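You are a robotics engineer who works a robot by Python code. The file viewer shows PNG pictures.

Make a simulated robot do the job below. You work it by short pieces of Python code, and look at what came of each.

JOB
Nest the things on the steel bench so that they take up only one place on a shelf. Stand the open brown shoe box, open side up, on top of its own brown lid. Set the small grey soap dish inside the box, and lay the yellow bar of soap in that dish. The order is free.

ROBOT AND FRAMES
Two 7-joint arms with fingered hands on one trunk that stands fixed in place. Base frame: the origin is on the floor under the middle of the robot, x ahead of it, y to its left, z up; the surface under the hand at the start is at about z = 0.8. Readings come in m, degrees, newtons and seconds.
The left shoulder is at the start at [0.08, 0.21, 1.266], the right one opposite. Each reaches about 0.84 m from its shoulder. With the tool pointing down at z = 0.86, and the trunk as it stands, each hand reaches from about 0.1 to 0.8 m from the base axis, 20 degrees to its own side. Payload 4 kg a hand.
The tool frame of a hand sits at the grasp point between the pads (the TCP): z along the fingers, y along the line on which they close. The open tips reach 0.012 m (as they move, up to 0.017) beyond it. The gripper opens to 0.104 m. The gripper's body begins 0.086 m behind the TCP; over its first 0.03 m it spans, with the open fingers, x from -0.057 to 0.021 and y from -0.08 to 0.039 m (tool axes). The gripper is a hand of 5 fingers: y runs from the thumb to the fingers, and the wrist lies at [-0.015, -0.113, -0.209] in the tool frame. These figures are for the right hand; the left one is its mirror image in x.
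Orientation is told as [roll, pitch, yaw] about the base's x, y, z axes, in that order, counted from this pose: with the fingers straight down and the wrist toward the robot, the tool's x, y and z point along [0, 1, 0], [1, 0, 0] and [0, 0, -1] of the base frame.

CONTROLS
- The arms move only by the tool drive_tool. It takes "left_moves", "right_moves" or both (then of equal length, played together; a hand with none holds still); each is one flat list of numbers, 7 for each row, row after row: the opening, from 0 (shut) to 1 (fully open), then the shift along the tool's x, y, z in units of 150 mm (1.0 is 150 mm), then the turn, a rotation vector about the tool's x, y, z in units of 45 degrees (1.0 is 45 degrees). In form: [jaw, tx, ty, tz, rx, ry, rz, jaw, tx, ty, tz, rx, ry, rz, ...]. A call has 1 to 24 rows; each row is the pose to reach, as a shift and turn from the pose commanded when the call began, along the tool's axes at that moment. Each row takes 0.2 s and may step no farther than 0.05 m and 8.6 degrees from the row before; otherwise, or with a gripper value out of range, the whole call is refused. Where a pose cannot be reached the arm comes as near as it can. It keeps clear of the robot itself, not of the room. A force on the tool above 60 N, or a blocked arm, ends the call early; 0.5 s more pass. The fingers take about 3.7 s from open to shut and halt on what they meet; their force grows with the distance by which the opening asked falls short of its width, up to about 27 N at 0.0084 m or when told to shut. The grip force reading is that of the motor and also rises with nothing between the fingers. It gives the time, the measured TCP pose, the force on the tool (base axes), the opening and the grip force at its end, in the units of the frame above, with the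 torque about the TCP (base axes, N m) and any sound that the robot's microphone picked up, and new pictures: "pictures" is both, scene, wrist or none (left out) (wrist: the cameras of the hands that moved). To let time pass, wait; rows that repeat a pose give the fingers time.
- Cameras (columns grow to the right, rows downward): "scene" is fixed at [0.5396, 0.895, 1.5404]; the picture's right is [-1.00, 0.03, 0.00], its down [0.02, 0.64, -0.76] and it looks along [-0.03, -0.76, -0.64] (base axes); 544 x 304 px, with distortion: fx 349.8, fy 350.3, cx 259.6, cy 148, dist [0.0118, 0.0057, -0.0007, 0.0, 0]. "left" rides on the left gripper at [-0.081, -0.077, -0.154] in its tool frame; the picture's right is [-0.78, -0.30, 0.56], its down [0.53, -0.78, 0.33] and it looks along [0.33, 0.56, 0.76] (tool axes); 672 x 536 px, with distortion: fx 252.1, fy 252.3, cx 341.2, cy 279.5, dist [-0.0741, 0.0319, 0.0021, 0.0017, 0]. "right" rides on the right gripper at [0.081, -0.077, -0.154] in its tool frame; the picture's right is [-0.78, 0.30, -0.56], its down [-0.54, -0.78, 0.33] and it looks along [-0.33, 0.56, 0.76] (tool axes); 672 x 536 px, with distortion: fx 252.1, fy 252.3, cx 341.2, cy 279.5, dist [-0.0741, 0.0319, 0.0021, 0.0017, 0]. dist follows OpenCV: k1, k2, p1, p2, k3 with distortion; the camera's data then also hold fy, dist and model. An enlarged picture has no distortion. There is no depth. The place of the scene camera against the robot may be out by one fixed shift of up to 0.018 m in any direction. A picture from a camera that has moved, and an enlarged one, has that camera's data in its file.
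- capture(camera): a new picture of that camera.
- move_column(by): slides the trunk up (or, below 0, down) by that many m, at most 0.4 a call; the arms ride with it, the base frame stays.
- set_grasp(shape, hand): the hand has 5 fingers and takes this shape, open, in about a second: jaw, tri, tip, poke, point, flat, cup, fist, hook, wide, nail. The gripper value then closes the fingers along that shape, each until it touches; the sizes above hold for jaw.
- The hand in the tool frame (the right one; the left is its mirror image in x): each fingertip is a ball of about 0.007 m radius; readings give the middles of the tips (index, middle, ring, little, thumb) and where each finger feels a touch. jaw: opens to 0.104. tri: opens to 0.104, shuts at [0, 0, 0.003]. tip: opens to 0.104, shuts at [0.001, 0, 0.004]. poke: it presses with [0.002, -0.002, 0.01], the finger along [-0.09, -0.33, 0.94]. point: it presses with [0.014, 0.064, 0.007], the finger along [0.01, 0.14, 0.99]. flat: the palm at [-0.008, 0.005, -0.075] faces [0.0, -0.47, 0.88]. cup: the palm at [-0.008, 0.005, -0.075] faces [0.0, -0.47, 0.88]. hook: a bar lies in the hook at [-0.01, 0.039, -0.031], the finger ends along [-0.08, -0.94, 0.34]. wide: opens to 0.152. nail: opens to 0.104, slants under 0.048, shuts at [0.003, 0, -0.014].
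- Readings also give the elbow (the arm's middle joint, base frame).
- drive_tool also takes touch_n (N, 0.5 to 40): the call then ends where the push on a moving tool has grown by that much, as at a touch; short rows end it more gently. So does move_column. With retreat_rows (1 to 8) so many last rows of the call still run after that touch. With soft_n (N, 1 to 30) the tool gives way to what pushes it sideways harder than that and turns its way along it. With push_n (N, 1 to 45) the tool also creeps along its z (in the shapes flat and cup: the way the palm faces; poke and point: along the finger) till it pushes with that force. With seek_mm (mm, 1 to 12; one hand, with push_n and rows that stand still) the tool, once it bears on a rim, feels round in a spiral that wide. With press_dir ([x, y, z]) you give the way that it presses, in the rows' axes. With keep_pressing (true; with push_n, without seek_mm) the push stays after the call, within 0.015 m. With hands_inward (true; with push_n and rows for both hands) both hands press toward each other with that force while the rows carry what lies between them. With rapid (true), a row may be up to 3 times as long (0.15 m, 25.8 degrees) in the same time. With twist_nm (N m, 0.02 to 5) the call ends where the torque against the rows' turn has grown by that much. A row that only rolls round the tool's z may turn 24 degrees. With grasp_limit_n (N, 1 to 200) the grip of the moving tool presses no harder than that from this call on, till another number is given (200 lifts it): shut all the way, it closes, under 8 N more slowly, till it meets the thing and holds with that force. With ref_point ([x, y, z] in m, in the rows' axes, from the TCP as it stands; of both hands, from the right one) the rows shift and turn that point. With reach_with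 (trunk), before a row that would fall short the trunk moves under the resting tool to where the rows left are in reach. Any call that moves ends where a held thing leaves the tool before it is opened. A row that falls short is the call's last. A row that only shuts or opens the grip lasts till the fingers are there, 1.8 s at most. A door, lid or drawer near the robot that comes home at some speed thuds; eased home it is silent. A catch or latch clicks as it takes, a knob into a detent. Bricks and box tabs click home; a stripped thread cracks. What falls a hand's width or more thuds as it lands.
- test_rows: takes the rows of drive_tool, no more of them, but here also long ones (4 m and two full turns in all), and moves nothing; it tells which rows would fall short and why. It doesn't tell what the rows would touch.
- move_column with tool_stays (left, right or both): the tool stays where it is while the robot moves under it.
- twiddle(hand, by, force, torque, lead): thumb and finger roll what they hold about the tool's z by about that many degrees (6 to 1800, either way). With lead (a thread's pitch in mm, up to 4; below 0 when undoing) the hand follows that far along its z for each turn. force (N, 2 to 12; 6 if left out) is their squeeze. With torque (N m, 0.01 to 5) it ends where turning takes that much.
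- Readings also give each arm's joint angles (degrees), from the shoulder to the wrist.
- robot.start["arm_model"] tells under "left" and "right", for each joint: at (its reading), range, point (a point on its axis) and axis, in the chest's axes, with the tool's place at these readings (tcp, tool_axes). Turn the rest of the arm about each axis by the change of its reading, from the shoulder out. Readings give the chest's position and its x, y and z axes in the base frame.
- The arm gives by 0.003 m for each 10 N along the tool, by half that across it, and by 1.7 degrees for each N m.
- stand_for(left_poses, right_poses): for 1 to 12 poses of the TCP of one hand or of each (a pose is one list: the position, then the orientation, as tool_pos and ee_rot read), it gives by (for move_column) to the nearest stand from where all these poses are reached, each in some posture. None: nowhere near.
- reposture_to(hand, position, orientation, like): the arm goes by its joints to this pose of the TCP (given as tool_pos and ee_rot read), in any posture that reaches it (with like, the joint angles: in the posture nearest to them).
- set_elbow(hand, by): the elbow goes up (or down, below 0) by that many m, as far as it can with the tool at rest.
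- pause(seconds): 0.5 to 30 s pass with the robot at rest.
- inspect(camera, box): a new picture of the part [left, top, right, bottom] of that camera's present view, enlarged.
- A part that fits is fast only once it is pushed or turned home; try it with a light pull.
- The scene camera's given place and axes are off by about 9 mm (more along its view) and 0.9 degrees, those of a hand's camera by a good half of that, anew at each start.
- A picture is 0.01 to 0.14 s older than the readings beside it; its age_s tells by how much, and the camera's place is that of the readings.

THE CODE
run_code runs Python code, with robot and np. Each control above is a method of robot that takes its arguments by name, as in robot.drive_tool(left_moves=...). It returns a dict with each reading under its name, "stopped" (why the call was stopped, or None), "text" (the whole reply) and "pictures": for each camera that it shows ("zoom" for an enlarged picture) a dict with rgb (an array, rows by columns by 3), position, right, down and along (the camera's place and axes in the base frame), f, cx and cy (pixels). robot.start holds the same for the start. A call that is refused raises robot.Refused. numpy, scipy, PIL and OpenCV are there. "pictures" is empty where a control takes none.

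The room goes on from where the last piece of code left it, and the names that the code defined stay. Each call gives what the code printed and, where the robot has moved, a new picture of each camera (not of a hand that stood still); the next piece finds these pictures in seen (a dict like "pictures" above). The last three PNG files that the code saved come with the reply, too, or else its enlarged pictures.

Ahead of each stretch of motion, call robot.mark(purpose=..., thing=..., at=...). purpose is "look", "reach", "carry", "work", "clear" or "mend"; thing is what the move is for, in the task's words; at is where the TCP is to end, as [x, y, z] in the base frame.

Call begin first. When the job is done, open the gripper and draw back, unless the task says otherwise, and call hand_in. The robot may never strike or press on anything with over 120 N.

Request:
begin()

```text
The code runs in /workdir/runs/start0.
t: 0.0
left_tool_pos: [0.3125, 0.3661, 1.17]
left_ee_rot: [-0.2, 0.0, 0.0]
left_contact_force: [-0.1, 0.2, 0.5]
left_torque: [-0.02, -0.01, 0.03]
left_opening: 0.1037
left_grasp_force: 0.0
left_shape: jaw
left_fingertips: [[-0.0056, 0.0576, 0.0032], [0.0108, 0.059, 0.0036], [0.0279, 0.0603, -0.0006], [0.0432, 0.0566, -0.0193], [-0.0001, -0.0584, 0.0018]]
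left_joint angles: [-88.1, -66.5, 144.3, 126.5, 84.2, -112.2, 16.9]
left_elbow: [0.0606, 0.4743, 1.1309]
right_tool_pos: [0.5836, 0.0624, 1.2173]
right_ee_rot: [0.0, 0.1, -0.1]
right_contact_force: [0.3, 0.3, 0.1]
right_torque: [-0.03, 0.0, 0.01]
right_opening: 0.1039
right_grasp_force: 0.0
right_shape: jaw
right_fingertips: [[0.006, 0.0575, 0.0023], [-0.011, 0.0594, 0.0034], [-0.0273, 0.0595, 0.0005], [-0.0436, 0.0574, -0.0189], [-0.0003, -0.0595, 0.0014]]
right_joint angles: [-14.8, 83.7, -35.5, 62.8, 18.3, -107.6, 41.8]
right_elbow: [0.3692, -0.1455, 1.2159]
trunk travel left (down, up): [-0.641, 0.199]
chest position: [0.0033, 0.0021, 1.2653]
chest axes: [[1.0, 0.0, -0.0023], [0.0, 1.0, -0.0015], [0.0023, 0.0015, 1.0]]
at 0 s; pictures: scene, right, left
```

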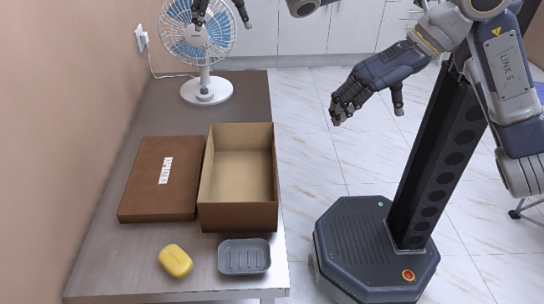

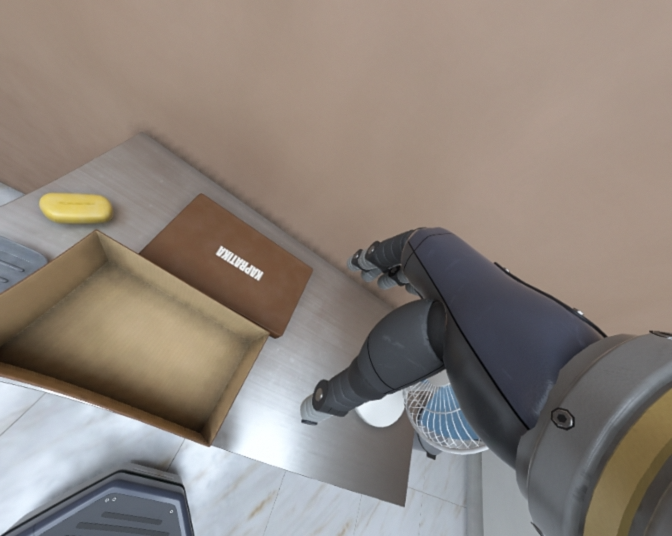

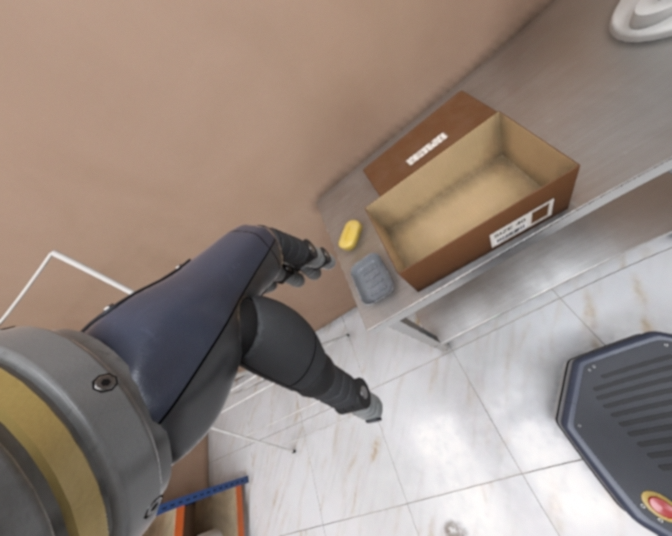

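```python
import cv2, json
from PIL import Image
print(robot.start.keys())
for k,v in robot.start['pictures'].items():
    print(k,{a:(b if a!='rgb' else b.shape) for a,b in v.items()})
print(robot.start['arm_model'])
P0=robot.start['pictures']
r=robot.inspect(camera='scene',box=[100,100,310,300]); Z1=r['pictures']['zoom']
print({a:(b if a!='rgb' else b.shape) for a,b in Z1.items()})
print(r['text'])
```

```text
dict_keys(['stopped', 'text', 't', 'left_tool_pos', 'left_ee_rot', 'left_contact_force', 'left_torque', 'left_opening', 'left_grasp_force', 'left_shape', 'left_fingertips', 'left_joint angles', 'left_elbow', 'right_tool_pos', 'right_ee_rot', 'right_contact_force', 'right_torque', 'right_opening', 'right_grasp_force', 'right_shape', 'right_fingertips', 'right_joint angles', 'right_elbow', 'trunk travel left (down, up)', 'chest position', 'chest axes', 'pictures', 'arm_model'])
scene {'position': array([0.5396, 0.895 , 1.5404]), 'right': array([-0.9994,  0.0338,  0.    ]), 'down': array([ 0.0218,  0.6438, -0.7649]), 'along': array([-0.0259, -0.7645, -0.6441]), 'f': 349.8, 'cx': 259.6, 'cy': 148.0, 'fy': 350.3, 'dist': array([ 0.0118,  0.0057, -0.0007,  0.    ,  0.    ]), 'model': 'radial', 'age_s': 0.095, 'rgb': (304, 544, 3)}
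right {'position': array([0.5079, 0.145 , 1.37  ]), 'right': array([ 0.2981, -0.7744,  0.558 ]), 'down': array([-0.7761, -0.537 , -0.3307]), 'along': array([ 0.5557, -0.3344, -0.7612]), 'f': 252.1, 'cx': 341.2, 'cy': 279.5, 'fy': 252.3, 'dist': array([-0.0741,  0.0319,  0.0021,  0.0017,  0.    ]), 'model': 'radial', 'age_s': 0.087, 'rgb': (536, 672, 3)}
left {'position': array([0.2362, 0.2847, 1.3245]), 'right': array([-0.2951, -0.7775, -0.5554]), 'down': array([-0.7765,  0.5339, -0.3347]), 'along': array([ 0.5568,  0.3325, -0.7612]), 'f': 252.1, 'cx': 341.2, 'cy': 279.5, 'fy': 252.3, 'dist': array([-0.0741,  0.0319,  0.0021,  0.0017,  0.    ]), 'model': 'radial', 'age_s': 0.095, 'rgb': (536, 672, 3)}
{'left': {'at': [-88.07, -66.5, 144.28, 126.49, 84.24, -112.24, 16.92], 'range': [[-107.0, 107.0], [-66.0, 124.0], [-147.0, 147.0], [2.0, 147.0], [-164.0, 164.0], [-115.0, 115.0], [-172.0, 172.0]], 'point': [[0.0769, 0.208, 0.0706], [0.0771, 0.2081, 0.0006], [0.0744, 0.2906, -0.0352], [0.0567, 0.4764, -0.1336], [0.0962, 0.4316, -0.0558], [0.1934, 0.3764, 0.1148], [0.2357, 0.3765, 0.0591]], 'axis': [[-0.0023, -0.0015, 1.0], [-0.9994, -0.0337, -0.0023], [0.03, -0.9171, 0.3975], [0.8205, -0.2046, -0.5339], [-0.4768, 0.2704, -0.8364], [-0.2316, -0.9565, -0.1773], [-0.6044, -0.0013, 0.7967]], 'slides': [False, False, False, False, False, False, False], 'tcp': [0.3076, 0.3618, -0.094], 'tool_axes': [[-0.0003, 1.0, 0.0015], [1.0, 0.0003, 0.0032], [0.0032, 0.0015, -1.0]]}, 'right': {'at': [-14.75, 83.71, -35.48, 62.82, 18.29, -107.61, 41.81], 'range': [[-107.0, 107.0], [-66.0, 124.0], [-147.0, 147.0], [2.0, 147.0], [-164.0, 164.0], [-115.0, 115.0], [-172.0, 172.0]], 'point': [[0.0769, -0.212, 0.07], [0.0771, -0.2119, 0.0], [0.1636, -0.1891, -0.0097], [0.3668, -0.1476, -0.0483], [0.3859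, -0.0859, 0.0255], [0.4639, 0.0434, 0.1626], [0.5063, 0.0436, 0.1068]], 'axis': [[0.0023, 0.0015, -1.0], [0.2546, -0.967, -0.0009], [0.9615, 0.2532, -0.1069], [0.2675, -0.7722, 0.5763], [0.3827, 0.634, 0.6719], [0.5315, -0.746, 0.4012], [0.6044, 0.0022, -0.7966]], 'slides': [False, False, False, False, False, False, False], 'tcp': [0.5781, 0.059, -0.0462], 'tool_axes': [[-0.0006, 1.0, 0.0023], [1.0, 0.0006, 0.0033], [0.0033, 0.0023, -1.0]]}}
{'position': array([0.5396, 0.895 , 1.5404]), 'right': array([-0.9994,  0.0338,  0.    ]), 'down': array([ 0.0218,  0.6438, -0.7649]), 'along': array([-0.0259, -0.7645, -0.6441]), 'f': 538.9, 'cx': 355.7, 'cy': 73.7, 'age_s': 0.095, 'rgb': (307, 544, 3)}
1.54 times; it has an f, cx and cy of its own
at 0 s; pictures: 002_zoom.png
```

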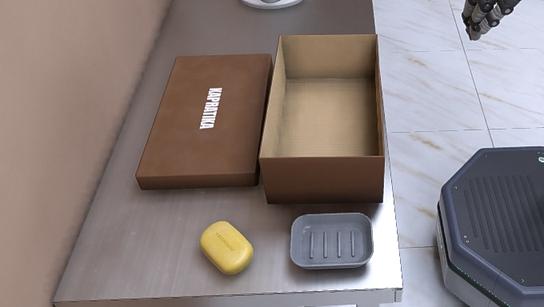

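```python
def save(z,name,s=2):
    Image.fromarray(z['rgb']).resize((z['rgb'].shape[1]*s,z['rgb'].shape[0]*s),Image.BICUBIC).save(name)
Z2=robot.inspect(camera='scene',box=[148,222,288,300])['pictures']['zoom']
Z3=robot.inspect(camera='scene',box=[105,112,305,240])['pictures']['zoom']
Z4=robot.inspect(camera='left',box=[320,70,600,320])['pictures']['zoom']
for z,n in((Z2,'a.png'),(Z3,'b.png'),(Z4,'c.png')):
    save(z,n); print({a:(b if a!='rgb' else b.shape) for a,b in z.items()})
```

```text
{'position': array([0.5396, 0.895 , 1.5404]), 'right': array([-0.9994,  0.0338,  0.    ]), 'down': array([ 0.0218,  0.6438, -0.7649]), 'along': array([-0.0259, -0.7645, -0.6441]), 'f': 1361.4, 'cx': 433.6, 'cy': -285.0, 'age_s': 0.095, 'rgb': (307, 544, 3)}
{'position': array([0.5396, 0.895 , 1.5404]), 'right': array([-0.9994,  0.0338,  0.    ]), 'down': array([ 0.0218,  0.6438, -0.7649]), 'along': array([-0.0259, -0.7645, -0.6441]), 'f': 841.1, 'cx': 402.8, 'cy': 86.3, 'age_s': 0.095, 'rgb': (307, 544, 3)}
{'position': array([0.2362, 0.2847, 1.3245]), 'right': array([-0.2951, -0.7775, -0.5554]), 'down': array([-0.7765,  0.5339, -0.3347]), 'along': array([ 0.5568,  0.3325, -0.7612]), 'f': 519.3, 'cx': 81.8, 'cy': 452.1, 'age_s': 0.095, 'rgb': (538, 672, 3)}
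at 0 s; pictures: a.png, b.png, c.png
```

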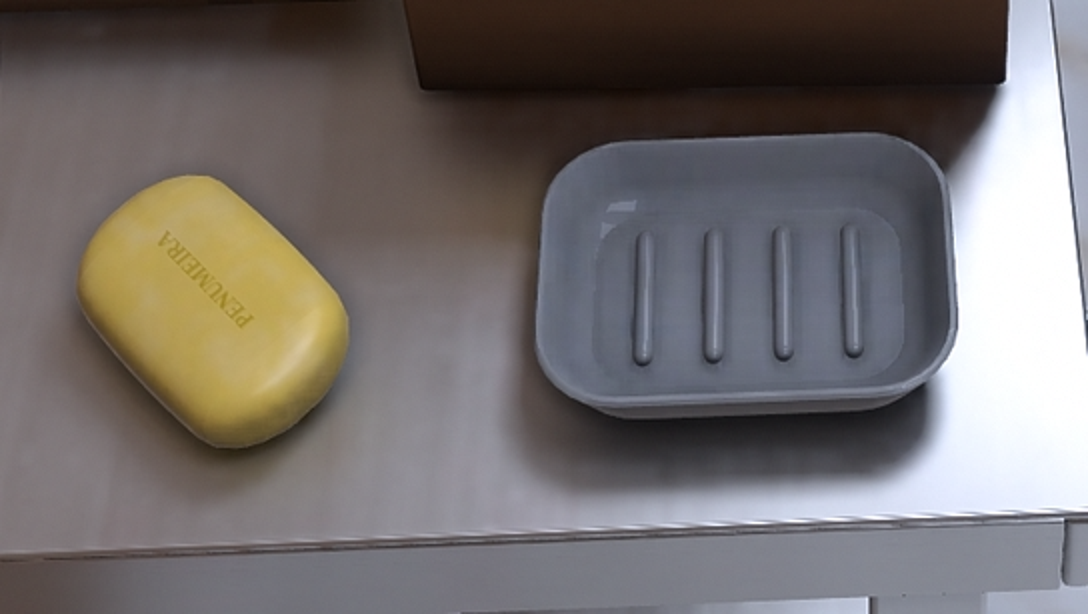

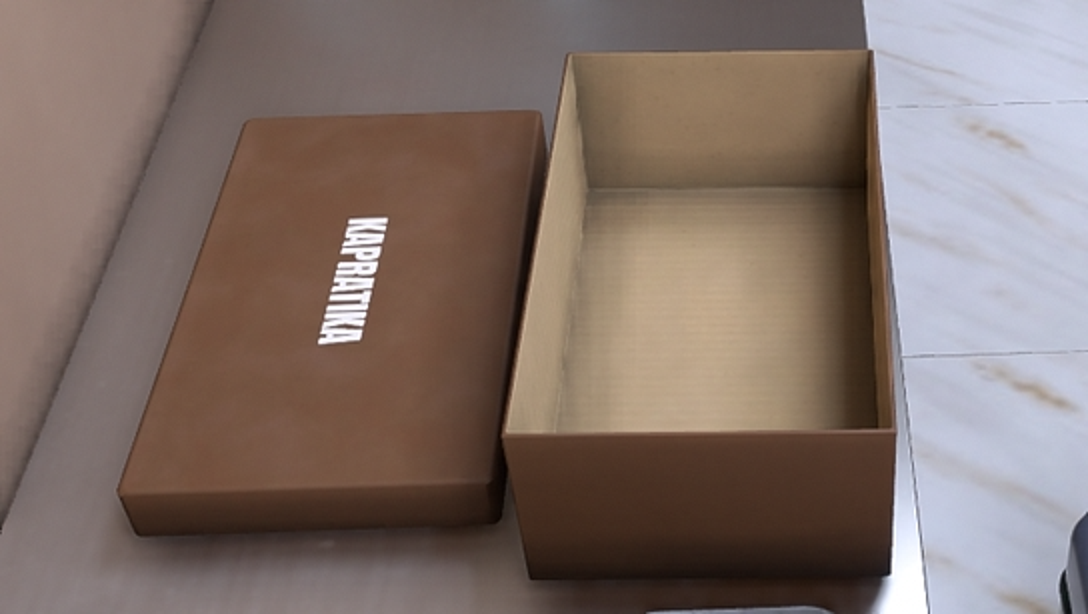

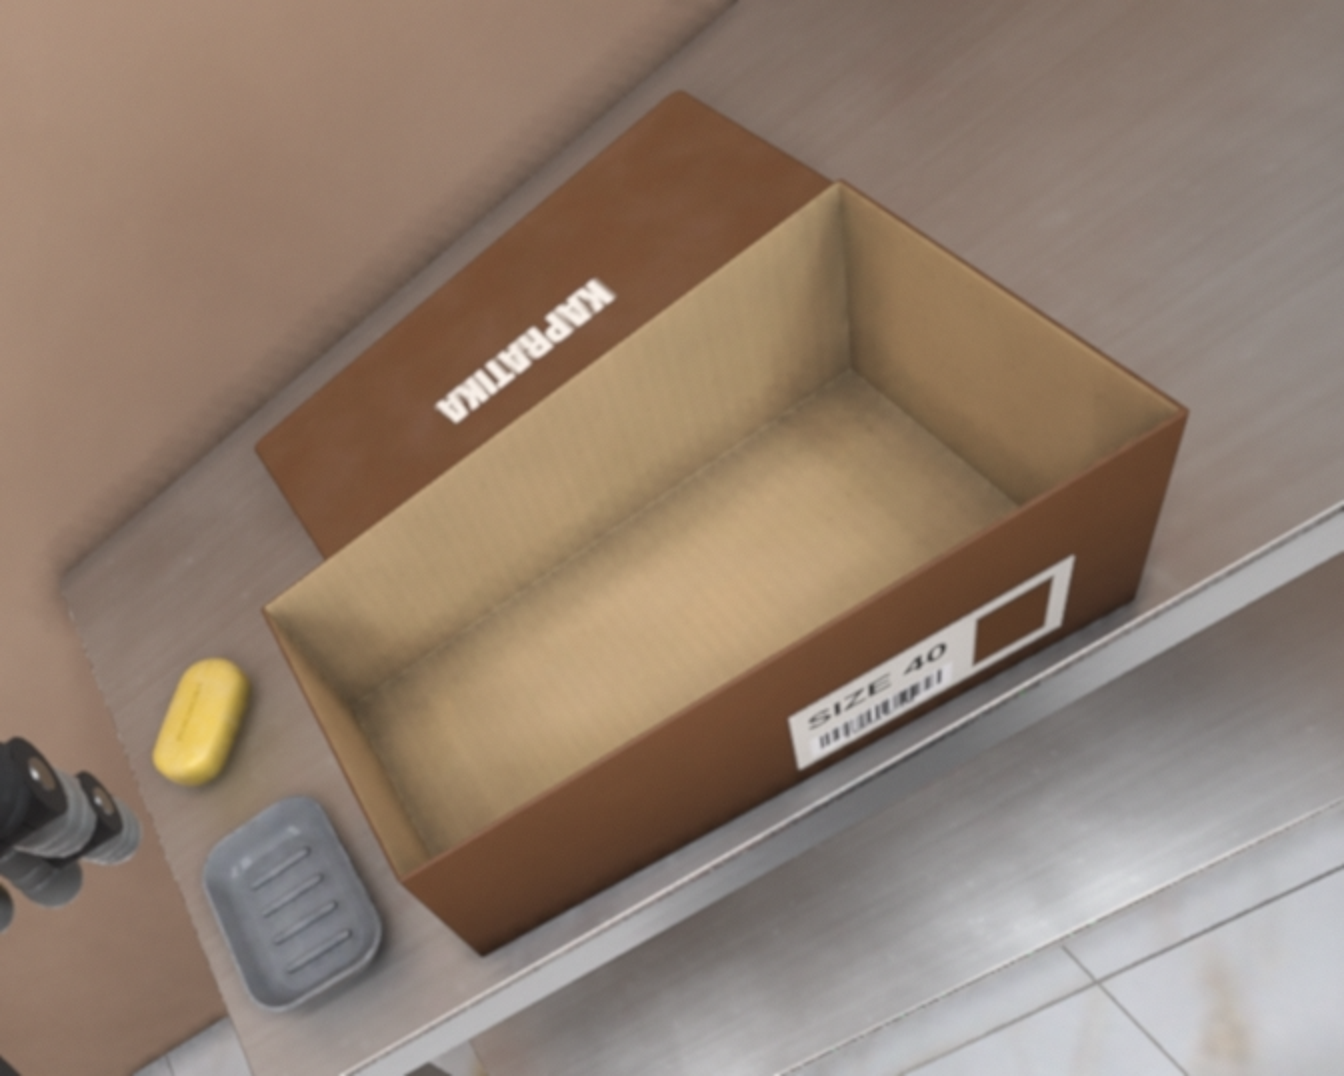

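```python
Z5=robot.inspect(camera='right',box=[0,160,340,460])['pictures']['zoom']
Z6=robot.inspect(camera='right',box=[0,170,140,310])['pictures']['zoom']
Z7=robot.inspect(camera='left',box=[320,205,420,320])['pictures']['zoom']
for z,n in((Z5,'a.png'),(Z6,'b.png'),(Z7,'c.png')):
    save(z,n); print({a:(b if a!='rgb' else b.shape) for a,b in z.items()})
```

```text
{'position': array([0.5079, 0.145 , 1.37  ]), 'right': array([ 0.2981, -0.7744,  0.558 ]), 'down': array([-0.7761, -0.537 , -0.3307]), 'along': array([ 0.5557, -0.3344, -0.7612]), 'f': 433.4, 'cx': 632.5, 'cy': 214.9, 'age_s': 0.087, 'rgb': (538, 672, 3)}
{'position': array([0.5079, 0.145 , 1.37  ]), 'right': array([ 0.2981, -0.7744,  0.558 ]), 'down': array([-0.7761, -0.537 , -0.3307]), 'along': array([ 0.5557, -0.3344, -0.7612]), 'f': 924.1, 'cx': 1348.7, 'cy': 422.9, 'age_s': 0.087, 'rgb': (538, 672, 3)}
{'position': array([0.2362, 0.2847, 1.3245]), 'right': array([-0.2951, -0.7775, -0.5554]), 'down': array([-0.7765,  0.5339, -0.3347]), 'along': array([ 0.5568,  0.3325, -0.7612]), 'f': 1166.6, 'cx': 200.9, 'cy': 349.4, 'age_s': 0.095, 'rgb': (538, 672, 3)}
at 0 s; pictures: a.png, b.png, c.png
```

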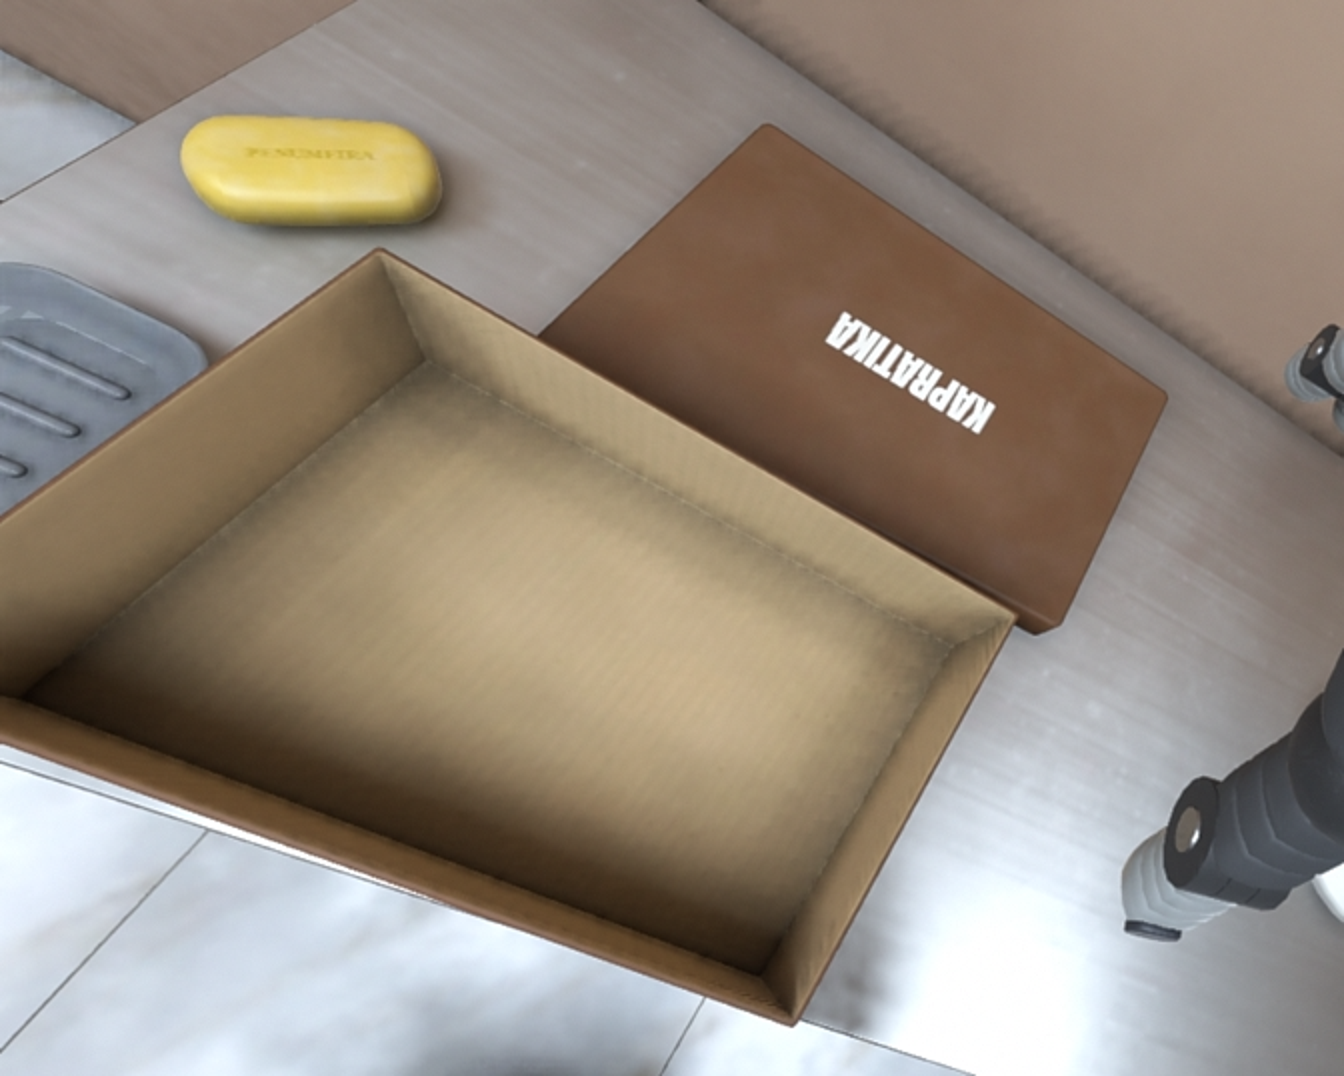

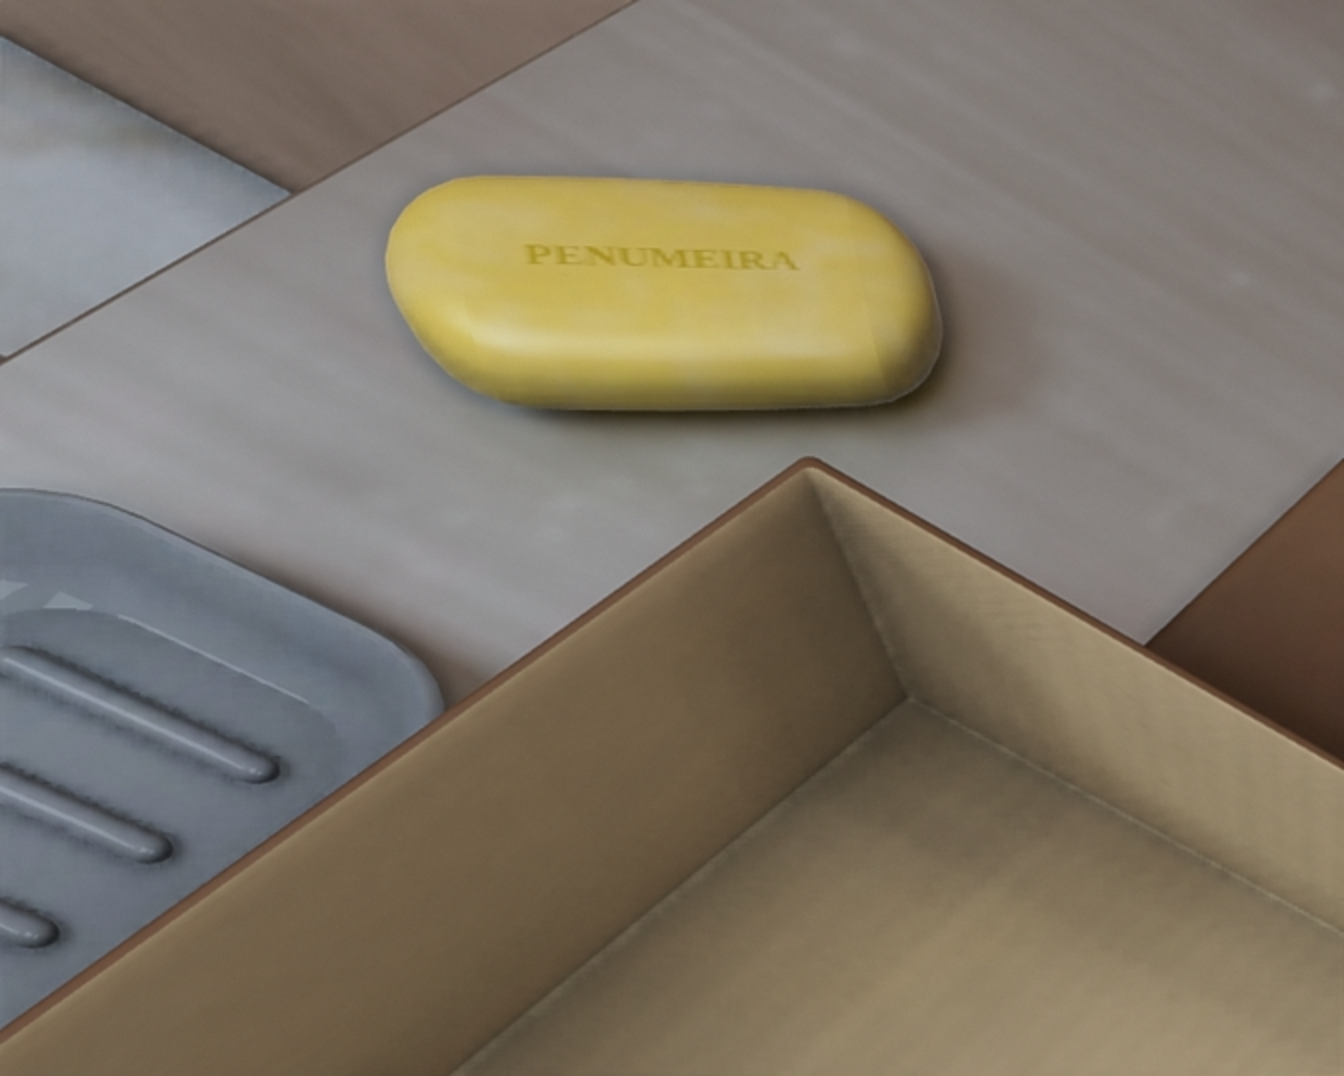

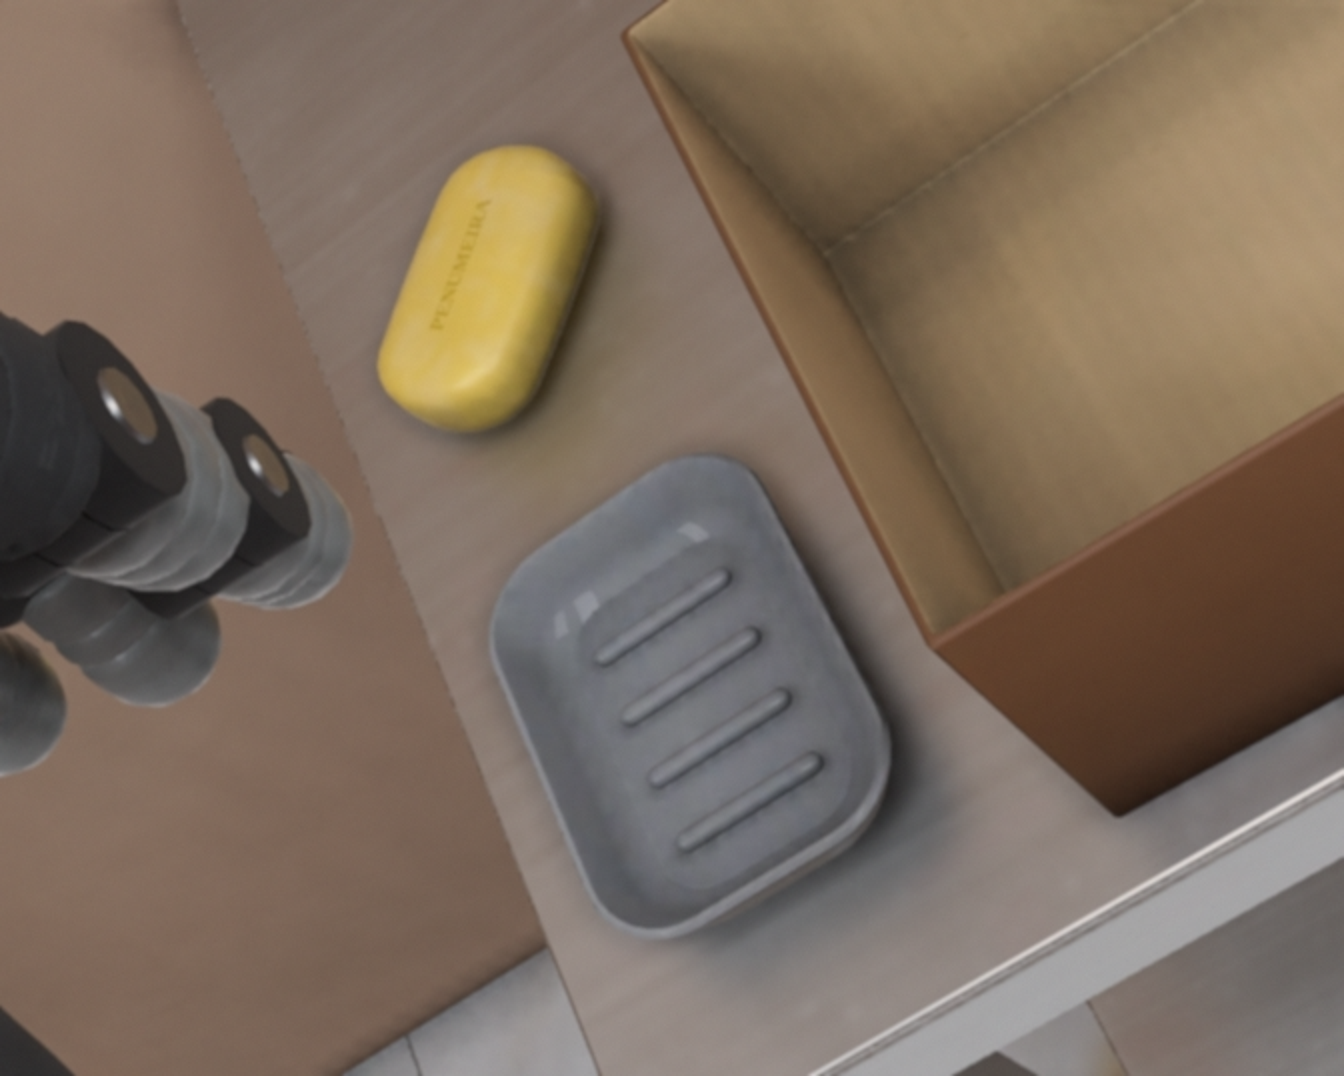

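```python
from scipy.optimize import least_squares
from scipy.spatial.transform import Rotation as Rot
def camR(z): return np.array([z['right'],z['down'],z['along']]).T
def proj(z,p,corr=None,s=2):
    R=camR(z); c=np.array(z['position'])
    if corr is not None:
        c=c+R@corr[:3]; R=R@Rot.from_rotvec(corr[3:]).as_matrix()
    q=(np.asarray(p)-c)@R
    x=q[...,0]/q[...,2]; y=q[...,1]/q[...,2]
    if 'dist' in z:
        k1,k2,p1,p2,k3=z['dist']; r2=x*x+y*y; g=1+k1*r2+k2*r2**2+k3*r2**3
        x,y=x*g+2*p1*x*y+p2*(r2+2*x*x), y*g+p1*(r2+2*y*y)+2*p2*x*y
    u=np.stack([z['f']*x+z['cx'],z.get('fy',z['f'])*y+z['cy']],-1)
    return (u+0.5)*s-0.5
def ray(z,uv,corr=None,s=2):
    R=camR(z); c=np.array(z['position'])
    if corr is not None:
        c=c+R@corr[:3]; R=R@Rot.from_rotvec(corr[3:]).as_matrix()
    u=(np.array(uv,float)+0.5)/s-0.5
    if 'dist' in z:
        K=np.array([[z['f'],0,z['cx']],[0,z['fy'],z['cy']],[0,0,1]])
        x,y=cv2.undistortPoints(u.reshape(1,1,2),K,np.array(z['dist']))[0,0]
    else: x,y=(u[0]-z['cx'])/z['f'],(u[1]-z['cy'])/z['f']
    d=R@np.array([x,y,1]); return c,d/np.linalg.norm(d)
def onz(z,uv,h,corr=None,s=2):
    c,d=ray(z,uv,corr,s); return c+d*(h-c[2])/d[2]
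ZZ={2:(Z2,0),3:(Z3,0),4:(Z4,1),5:(Z5,2),6:(Z6,2),7:(Z7,1)}
obs={'A':{3:(895,431),4:(404,882),7:(935,648)},
'B':{3:(503,436),4:(263,609),5:(380,247),6:(808,456),7:(622,35)},
'C':{3:(567,52),4:(839,179),5:(1019,615)},
'D':{3:(874,49),4:(1189,410),5:(796,1026)},
'A0':{3:(890,575),4:(484,955),7:(1118,816),2:(1005,83)},
'Bi':{4:(352,708),5:(428,361),6:(908,697),7:(826,254)},
'Ci':{3:(587,189),4:(853,369),5:(953,647)},
'L1':{3:(118,492),4:(254,447),5:(767,122)},
'L2':{3:(245,120),4:(680,89),5:(1168,394)},
'L3':{3:(541,110),5:(1061,624)},
'r1f':{2:(645,232),7:(725,577),6:(270,768)},'r1n':{2:(642,358),7:(602,657),6:(10,657)},
'r2f':{2:(714,230),7:(753,636),6:(162,848)},'r2n':{2:(713,355),7:(628,717)},
'r3f':{2:(781,229),7:(783,697),6:(48,930)},'r3n':{2:(784,352),7:(656,779)},
'r4f':{2:(849,227),7:(815,763)},'r4n':{2:(854,349),7:(685,845)},
'sP':{2:(245,322),6:(527,254),7:(437,328)},'sA':{2:(163,238),6:(797,262),7:(483,201)}}
names=list(obs)
def res(x):
    C=x[:18].reshape(3,6); P=x[18:].reshape(-1,3); r=[]
    for i,n in enumerate(names):
        for k,uv in obs[n].items():
            z,ci=ZZ[k]; r+=list((proj(z,P[i],C[ci])-uv)/(2*z['f'])/0.0015)
    r+=list(C[0,:3]/0.012)+list(C[0,3:]/np.radians(0.6))
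    for j in(1,2): r+=list(C[j,:3]/0.003)+list(C[j,3:]/np.radians(0.3))
    return np.array(r)
x0=np.r_[np.zeros(18),np.concatenate([onz(ZZ[list(obs[n])[0]][0],list(obs[n].values())[0],0.85) for n in names])]
sol=least_squares(res,x0); CC=sol.x[:18].reshape(3,6); PP=dict(zip(names,sol.x[18:].reshape(-1,3)))
np.set_printoptions(precision=4,suppress=True,linewidth=150)
print(CC, np.sqrt(np.mean(sol.fun**2)))
for n in names: print(n,PP[n])
```

```text
[[ 0.0089  0.0014  0.0041 -0.0031 -0.0001  0.0075]
 [-0.0003  0.0006  0.0006 -0.0054 -0.0007 -0.0005]
 [ 0.0011 -0.0003 -0.     -0.0011  0.0034  0.0017]] 0.42643092416438366
A [0.4699 0.3533 0.9131]
B [0.6596 0.3488 0.9152]
C [0.6496 0.0384 0.9165]
D [0.4599 0.0437 0.9166]
A0 [0.4701 0.3536 0.7992]
Bi [0.6565 0.3463 0.8042]
Ci [0.6471 0.0399 0.8045]
L1 [0.8764 0.3101 0.8352]
L2 [ 0.877  -0.0081  0.8342]
L3 [ 0.6809 -0.0075  0.8367]
r1f [0.5849 0.4115 0.8069]
r1n [0.5842 0.453  0.8069]
r2f [0.5638 0.4115 0.8069]
r2n [0.5638 0.4529 0.8063]
r3f [0.5433 0.4118 0.8067]
r3n [0.5428 0.4528 0.8062]
r4f [0.5215 0.4119 0.8068]
r4n [0.5216 0.4528 0.806 ]
sP [0.6977 0.4508 0.8303]
sA [0.7277 0.4207 0.8295]
at 0 s; pictures: none, as the robot has not moved
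```

```python
print('L4',onz(Z3,(490,484),0.8355,CC[0]),'L1_0',onz(Z3,(135,536),0.80,CC[0]),'L4_0',onz(Z3,(500,522),0.80,CC[0]))
print('B0',onz(Z3,(529,579),0.80,CC[0]))
# top-down rectified
def rect(z,corr,h,x0,x1,y0,y1,res=0.0005):
    xs=np.arange(x1,x0,-res); ys=np.arange(y1,y0,-res)
    X,Y=np.meshgrid(xs,ys,indexing='ij')
    uv=proj(z,np.stack([X,Y,np.full_like(X,h)],-1),corr,s=1).astype(np.float32)
    return cv2.remap(z['rgb'],uv[...,0],uv[...,1],cv2.INTER_CUBIC)
d2=[(537,330),(541,215),(560,170),(610,143),(740,137),(880,132),(930,155),(949,200),(957,310),(945,355),(900,392),(750,398),(610,405),(560,385)]
d7=[(490,635),(505,580),(545,540),(660,467),(710,455),(750,470),(815,595),(880,720),(888,770),(860,820),(760,885),(690,930),(640,938),(600,910),(545,790),(500,680)]
d6=[(0,489),(100,501),(240,563),(380,632),(430,675),(443,705)]
def rrect(p,cx,cy,a,b,r,th):
    q=(p-[cx,cy])@np.array([[np.cos(th),-np.sin(th)],[np.sin(th),np.cos(th)]])
    q=np.abs(q)-[a-r,b-r]
    return np.linalg.norm(np.maximum(q,0),axis=1)+np.minimum(q.max(1),0)-r
def rd(x):
    p=np.array([onz(Z2,u,x[6],CC[0]) for u in d2]+[onz(Z7,u,x[6],CC[1]) for u in d7]+[onz(Z6,u,x[6],CC[2]) for u in d6])[:,:2]
    return rrect(p,*x[:6])
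s=least_squares(rd,[0.553,0.432,0.065,0.045,0.02,0,0.825]); print(s.x,np.abs(s.fun).max())
# soap: rounded box support function fit via silhouettes
s2=[(78,280),(90,240),(130,198),(185,175),(225,185),(280,238),(335,290),(349,330),(335,380),(290,427),(235,448),(200,437),(145,378),(95,322)]
s6=[(386,255),(410,202),(470,176),(650,180),(830,190),(900,230),(942,320),(930,370),(880,403),(700,409),(540,409),(470,388),(415,325)]
s7=[(378,365),(390,318),(440,195),(475,157),(520,145),(565,160),(597,205),(590,250),(540,378),(510,418),(465,433),(415,418)]
def sd_soap(P,x):
    cx,cy,a,b,r,th,h,e=x
    d=rrect(P[:,:2],cx,cy,a,b,r,th)+e; w=np.abs(P[:,2]-0.8-h/2)-h/2+e
    q=np.stack([d,w],1); return np.linalg.norm(np.maximum(q,0),axis=1)+np.minimum(q.max(1),0)-e
def rs(x):
    out=[]
    for z,c,L in((Z2,CC[0],s2),(Z6,CC[2],s6),(Z7,CC[1],s7)):
        for u in L:
            a=onz(z,u,0.795,c); b=onz(z,u,0.84,c)
            out.append(sd_soap(a+np.linspace(0,1,300)[:,None]*(b-a),x).min())
    return np.array(out)
s=least_squares(rs,[0.7127,0.436,0.045,0.03,0.02,-0.78,0.03,0.01]); print(s.x,np.degrees(s.x[5]),np.abs(s.fun).max())
# bench corners, wall, fan
for n,u in dict(nl=(62,297),nr=(290,288),fr=(267,70),fan=(206,92)).items(): print(n,onz(P0['scene'],u,0.8,CC[0],s=1))
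print(onz(Z4,(60,580),0.8,CC[1]),onz(Z4,(735,0),0.8,CC[1]))
```

```text
L4 [0.68   0.3131 0.8355] L1_0 [0.8761 0.3113 0.8   ] L4_0 [0.6793 0.3104 0.8   ]
B0 [0.6602 0.3486 0.8   ]
[0.5532 0.4326 0.0619 0.0442 0.0242 0.0001 0.8229] 0.0017242937743417418
[ 0.7126  0.4356  0.0441  0.0266  0.0219 -0.8027  0.0298  0.0119] -45.99168405055553 0.0015529305474923857
nl [0.9482 0.5032 0.8   ]
nr [0.4527 0.5048 0.8   ]
fr [ 0.4482 -0.5056  0.8   ]
fan [ 0.7031 -0.333   0.8   ]
[0.9534 0.5005 0.8   ] [ 0.9551 -0.0872  0.8   ]
at 0 s; pictures: none, as the robot has not moved
```

```python
Z8=robot.inspect(camera='scene',box=[320,10,480,135])['pictures']['zoom']; save(Z8,'a.png')
Z9=robot.inspect(camera='scene',box=[322,55,422,130])['pictures']['zoom']; save(Z9,'b.png')
R0=np.array([[0,1,0],[1,0,0],[0,0,-1.]]).T
def Rrpy(r): return Rot.from_euler('xyz',r,degrees=True).as_matrix()@R0
def rpy(R): return Rot.from_matrix(R@R0.T).as_euler('xyz',degrees=True)
def Ryp(yaw,pitch=0,yaw2=0): return Rot.from_euler('z',yaw2,degrees=True).as_matrix()@Rot.from_euler('y',-pitch,degrees=True).as_matrix()@Rrpy([0,0,yaw])
S=robot.start
def row(p0,Ra,p,R,j): return [j]+list(Ra.T@(np.array(p)-p0)/0.15)+list(Rot.from_matrix(Ra.T@R).as_rotvec(degrees=True)/45)
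pl=np.array(S['left_tool_pos']); Rl=Rrpy(S['left_ee_rot'])
for p,R in (([0.553,0.43,0.92],Ryp(0)),([0.553,0.43,0.815],Ryp(0)),([0.56,0.351,0.96],Ryp(-90,45))):
    print(p,robot.test_rows(left_moves=row(pl,Rl,p,R,1))['text'])
L=[[0.553,0.43,0.815,0,0,0],[0.565,0.2,0.82,0,0,90],[0.565,0.2,0.96,0,0,90],[0.7126,0.4356,0.82,0,0,44],[0.565,0.2,0.83,0,0,0],
   [0.555,0.351,0.893]+list(rpy(Ryp(-90,45))),[0.769,0.307,0.928]+list(rpy(Ryp(-90,45)))]
for l in L: print(np.round(l,3),robot.stand_for(left_poses=[[float(a) for a in l]])['text'])
print(robot.stand_for(right_poses=[[0.789,-0.003,0.928]+[float(a) for a in rpy(Ryp(90,45))]])['text'])
```

```text
[0.553, 0.43, 0.92] every row is in reach
left fingertips at the last pose, as now bent (base frame): [[0.61, 0.423, 0.917], [0.611, 0.44, 0.917], [0.612, 0.457, 0.921], [0.609, 0.472, 0.94], [0.493, 0.429, 0.919]]
[0.553, 0.43, 0.815] left hand would fall short: row 1 (row 1: joint 1 at its end (1 is at the shoulder); short by 0.021 m and 0.0 degrees; another posture of the arm reaches the last pose; with reach_with the robot looks for a place from which the rows are in reach)
left fingertips at the last pose, as now bent (base frame): [[0.61, 0.423, 0.812], [0.611, 0.44, 0.812], [0.612, 0.457, 0.816], [0.609, 0.472, 0.835], [0.493, 0.429, 0.814]]
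[0.56, 0.351, 0.96] every row is in reach
left fingertips at the last pose, as now bent (base frame): [[0.557, 0.292, 0.954], [0.57, 0.291, 0.965], [0.579, 0.29, 0.98], [0.576, 0.293, 1.004], [0.56, 0.409, 0.959]]
[0.553 0.43  0.815 0.    0.    0.   ] by: -0.1
[ 0.565  0.2    0.82   0.     0.    90.   ] by: -0.1
[ 0.565  0.2    0.96   0.     0.    90.   ] by: 0.0
[ 0.713  0.436  0.82   0.     0.    44.   ] by: -0.2
[0.565 0.2   0.83  0.    0.    0.   ] by: 0.0
[  0.555   0.351   0.893  45.     -0.    -90.   ] by: 0.0
[  0.769   0.307   0.928  45.     -0.    -90.   ] by: None
by: None
at 0 s; pictures: scene, a.png, b.png
```

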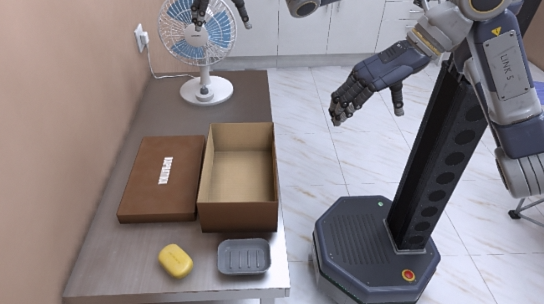

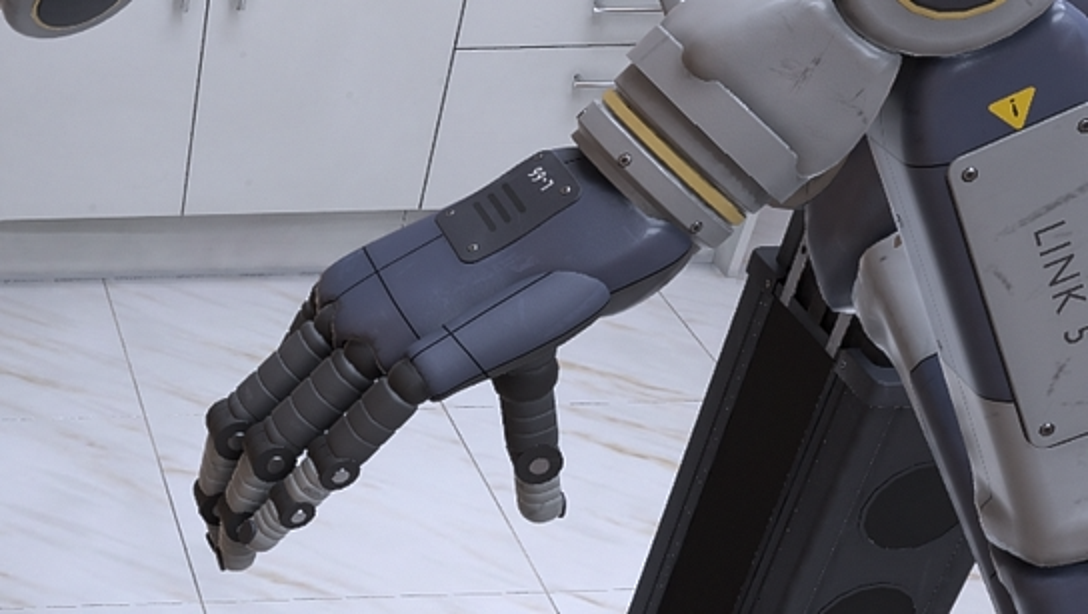

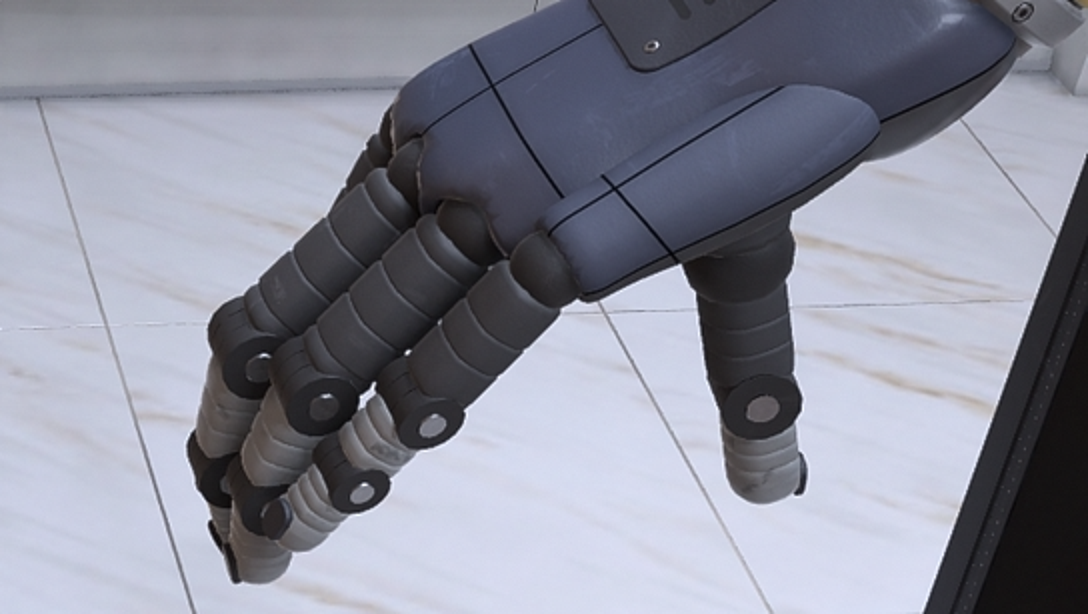

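```python
AM=S['arm_model']; CH=np.array(S['chest position']); CA=np.array(S['chest axes']).T
def fk(side,q,dz=0):
    m=AM[side]; R=np.eye(3); t=np.zeros(3); pts=[]
    for i in range(7):
        a=np.array(m['axis'][i]); a/=np.linalg.norm(a); p=np.array(m['point'][i])
        pts.append(CH+[0,0,dz]+CA@(R@p+t))
        Ri=Rot.from_rotvec(a*np.radians(q[i]-m['at'][i])).as_matrix()
        t=t+R@(p-Ri@p); R=R@Ri
    return CH+[0,0,dz]+CA@(R@np.array(m['tcp'])+t), CA@R@np.array(m['tool_axes']).T, np.array(pts)
for sd in('left','right'):
    p,R,pts=fk(sd,AM[sd]['at']); print(p,rpy(R)); print(np.linalg.norm(pts[3]-pts[1]),np.linalg.norm(pts[5]-pts[3]),pts[1])
def ik(side,p,R,q0,dz=0,w=0.00002):
    rg=np.array(AM[side]['range']); q0=np.clip(q0,rg[:,0]+.01,rg[:,1]-.01)
    def f(q):
        a,B,_=fk(side,q,dz); return np.r_[a-p,0.2*Rot.from_matrix(B@R.T).as_rotvec(),w*(q-q0)]
    s=least_squares(f,q0,bounds=(rg[:,0],rg[:,1])); return s.x,np.linalg.norm(s.fun[:6])
fl=lambda a:[float(b) for b in a]
for th in(45,50,55,60,65,70):
    out=[]
    for x in(0.75,0.765,0.779,0.795):
        out.append((x,robot.stand_for(left_poses=[[x,0.307,0.928]+fl(rpy(Ryp(-90,th)))])['text'],robot.stand_for(right_poses=[[x,-0.003,0.928]+fl(rpy(Ryp(90,th)))])['text'],robot.stand_for(left_poses=[[x,0.307,0.928]+fl(rpy(Ryp(90,th)))])['text']))
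    print(th,out)
    print(ik('left',[0.779,0.307,0.928],Ryp(-90,th),[20,70,0,40,0,-60,0],-0.15),ik('right',[0.779,-0.003,0.928],Ryp(90,th),[-20,70,0,40,0,-60,0],-0.15))
```

```text
[0.3107 0.3638 1.17  ] [ 0.     -0.0516  0.0172]
0.3006841402439885 0.3006492013426122 [0.0804 0.2102 1.2654]
[0.5813 0.061  1.2177] [ 0.0459 -0.0573  0.0343]
0.30065606495264363 0.30064732710745373 [ 0.0804 -0.2098  1.2654]
45 [(0.75, 'by: None', 'by: -0.2', 'by: -0.2'), (0.765, 'by: None', 'by: -0.2', 'by: -0.2'), (0.779, 'by: None', 'by: None', 'by: -0.2'), (0.795, 'by: None', 'by: None', 'by: -0.2')]
(array([  20.0818,   86.3019,   25.73  ,    2.    ,   28.3507,  -70.5746, -137.5826]), np.float64(0.0005877599420285609)) (array([ -10.4502,   72.2627,    3.8813,   29.7143,   32.9284,  -58.885 , -104.0911]), np.float64(2.7416831676551696e-05))
50 [(0.75, 'by: -0.2', 'by: -0.2', 'by: -0.2'), (0.765, 'by: None', 'by: -0.2', 'by: -0.2'), (0.779, 'by: None', 'by: -0.2', 'by: -0.2'), (0.795, 'by: None', 'by: None', 'by: -0.2')]
(array([  18.4276,   78.2372,   18.4111,   16.2079,   38.1378,  -73.2696, -138.2912]), np.float64(4.415779305084272e-05)) (array([  -9.7556,   67.5046,    0.2411,   36.4474,   36.0898,  -56.0096, -105.2631]), np.float64(2.7898537810639884e-05))
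55 [(0.75, 'by: -0.2', 'by: -0.2', 'by: -0.2'), (0.765, 'by: -0.2', 'by: -0.2', 'by: -0.2'), (0.779, 'by: None', 'by: -0.2', 'by: -0.2'), (0.795, 'by: None', 'by: -0.2', 'by: -0.2')]
(array([  18.1599,   72.8167,   15.6441,   24.2312,   43.9398,  -72.94  , -140.5445]), np.float64(3.696199229616908e-05)) (array([  -8.8467,   63.4246,   -2.9398,   41.6071,   38.9468,  -52.2874, -107.1089]), np.float64(3.033058537051318e-05))
60 [(0.75, 'by: -0.2', 'by: -0.2', 'by: -0.2'), (0.765, 'by: -0.2', 'by: -0.2', 'by: -0.2'), (0.779, 'by: -0.2', 'by: -0.2', 'by: -0.2'), (0.795, 'by: None', 'by: -0.2', 'by: -0.2')]
(array([  18.0698,   68.5569,   14.7016,   29.6622,   48.3935,  -71.7407, -143.9254]), np.float64(3.571214626662741e-05)) (array([  -7.8034,   59.8506,   -5.8842,   45.5643,   41.8492,  -47.9517, -109.684 ]), np.float64(3.43473487669755e-05))
65 [(0.75, 'by: -0.2', 'by: -0.2', 'by: -0.2'), (0.765, 'by: -0.2', 'by: -0.2', 'by: -0.2'), (0.779, 'by: -0.2', 'by: -0.2', 'by: -0.2'), (0.795, 'by: None', 'by: -0.2', 'by: -0.2')]
(array([  17.8773,   65.0431,   14.9669,   33.4473,   52.1846,  -70.2877, -148.2825]), np.float64(3.649191174123848e-05)) (array([  -6.6938,   56.7071,   -8.652 ,   48.4987,   45.1017,  -43.1682, -113.1648]), np.float64(4.0235744955880745e-05))
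70 [(0.75, 'by: -0.2', 'by: -0.2', 'by: -0.2'), (0.765, 'by: -0.2', 'by: -0.2', 'by: -0.3'), (0.779, 'by: -0.2', 'by: -0.2', 'by: -0.3'), (0.795, 'by: -0.2', 'by: -0.2', 'by: -0.3')]
(array([  17.4756,   62.1385,   16.2433,   35.9461,   55.5862,  -68.9074, -153.5493]), np.float64(3.8263532899880734e-05)) (array([  -5.6665,   53.949 ,  -11.0487,   50.5047,   49.0158,  -38.1457, -117.9444]), np.float64(4.873353907403042e-05))
at 0 s; pictures: scene
```

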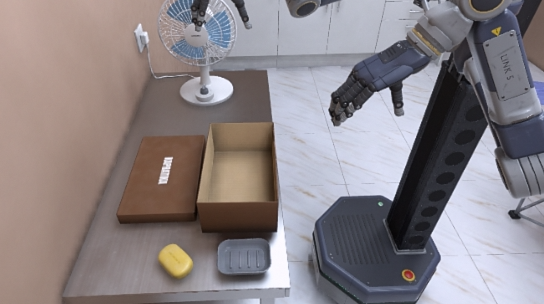

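```python
def ony(z,uv,y,corr):
    c,d=ray(z,uv,corr); return c+d*(y-c[1])/d[1]
for u in[(700,250),(728,243),(745,222),(790,210),(850,160),(895,80),(575,125),(600,100),(660,30),(650,295)]:
    p=ony(Z8,u,0.381,CC[0]); print(u,Rl.T@(p-pl))
# distance of silhouette rays from the hand's axis
w=pl+Rl@np.array([0.015,-0.113,-0.209]); ax=Rl@np.array([0,0.604,0.797])
for u in[(650,295),(700,250),(728,243),(745,222),(790,210),(850,160),(895,80),(575,125),(600,100),(660,30)]:
    c,d=ray(Z8,u,CC[0]); t=np.linalg.lstsq(np.c_[ax,-d],c-w,rcond=None)[0]; print(u,'along',round(t[0],3),'radius',round(np.linalg.norm(w+ax*t[0]-c-d*t[1]),3))
im=cv2.resize(Z8['rgb'],None,fx=2,fy=2,interpolation=cv2.INTER_CUBIC)
for t in S['left_fingertips']+[[0.015,-0.113,-0.209],[-0.081,-0.077,-0.154],[0.008,0.005,-0.075]]:
    u=proj(Z8,pl+Rl@np.array(t),CC[0]); cv2.circle(im,(int(u[0]),int(u[1])),5,(255,0,0),-1)
Image.fromarray(im).save('a.png')
```

```text
(700, 250) [ 0.0145 -0.0777 -0.1061]
(728, 243) [ 0.0145 -0.0862 -0.1084]
(745, 222) [ 0.0145 -0.0895 -0.1157]
(790, 210) [ 0.0145 -0.103  -0.1195]
(850, 160) [ 0.0144 -0.1165 -0.1361]
(895, 80) [ 0.0143 -0.121  -0.1617]
(575, 125) [ 0.0144 -0.0246 -0.1496]
(600, 100) [ 0.0144 -0.0303 -0.1574]
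(660, 30) [ 0.0143 -0.0427 -0.1786]
(650, 295) [ 0.0146 -0.0658 -0.0901]
(650, 295) along 0.122 radius 0.027
(700, 250) along 0.102 radius 0.027
(728, 243) along 0.095 radius 0.031
(745, 222) along 0.088 radius 0.029
(790, 210) along 0.077 radius 0.036
(850, 160) along 0.057 radius 0.036
(895, 80) along 0.034 radius 0.027
(575, 125) along 0.102 radius 0.029
(600, 100) along 0.092 radius 0.03
(660, 30) along 0.067 radius 0.032
at 0 s; pictures: a.png
```

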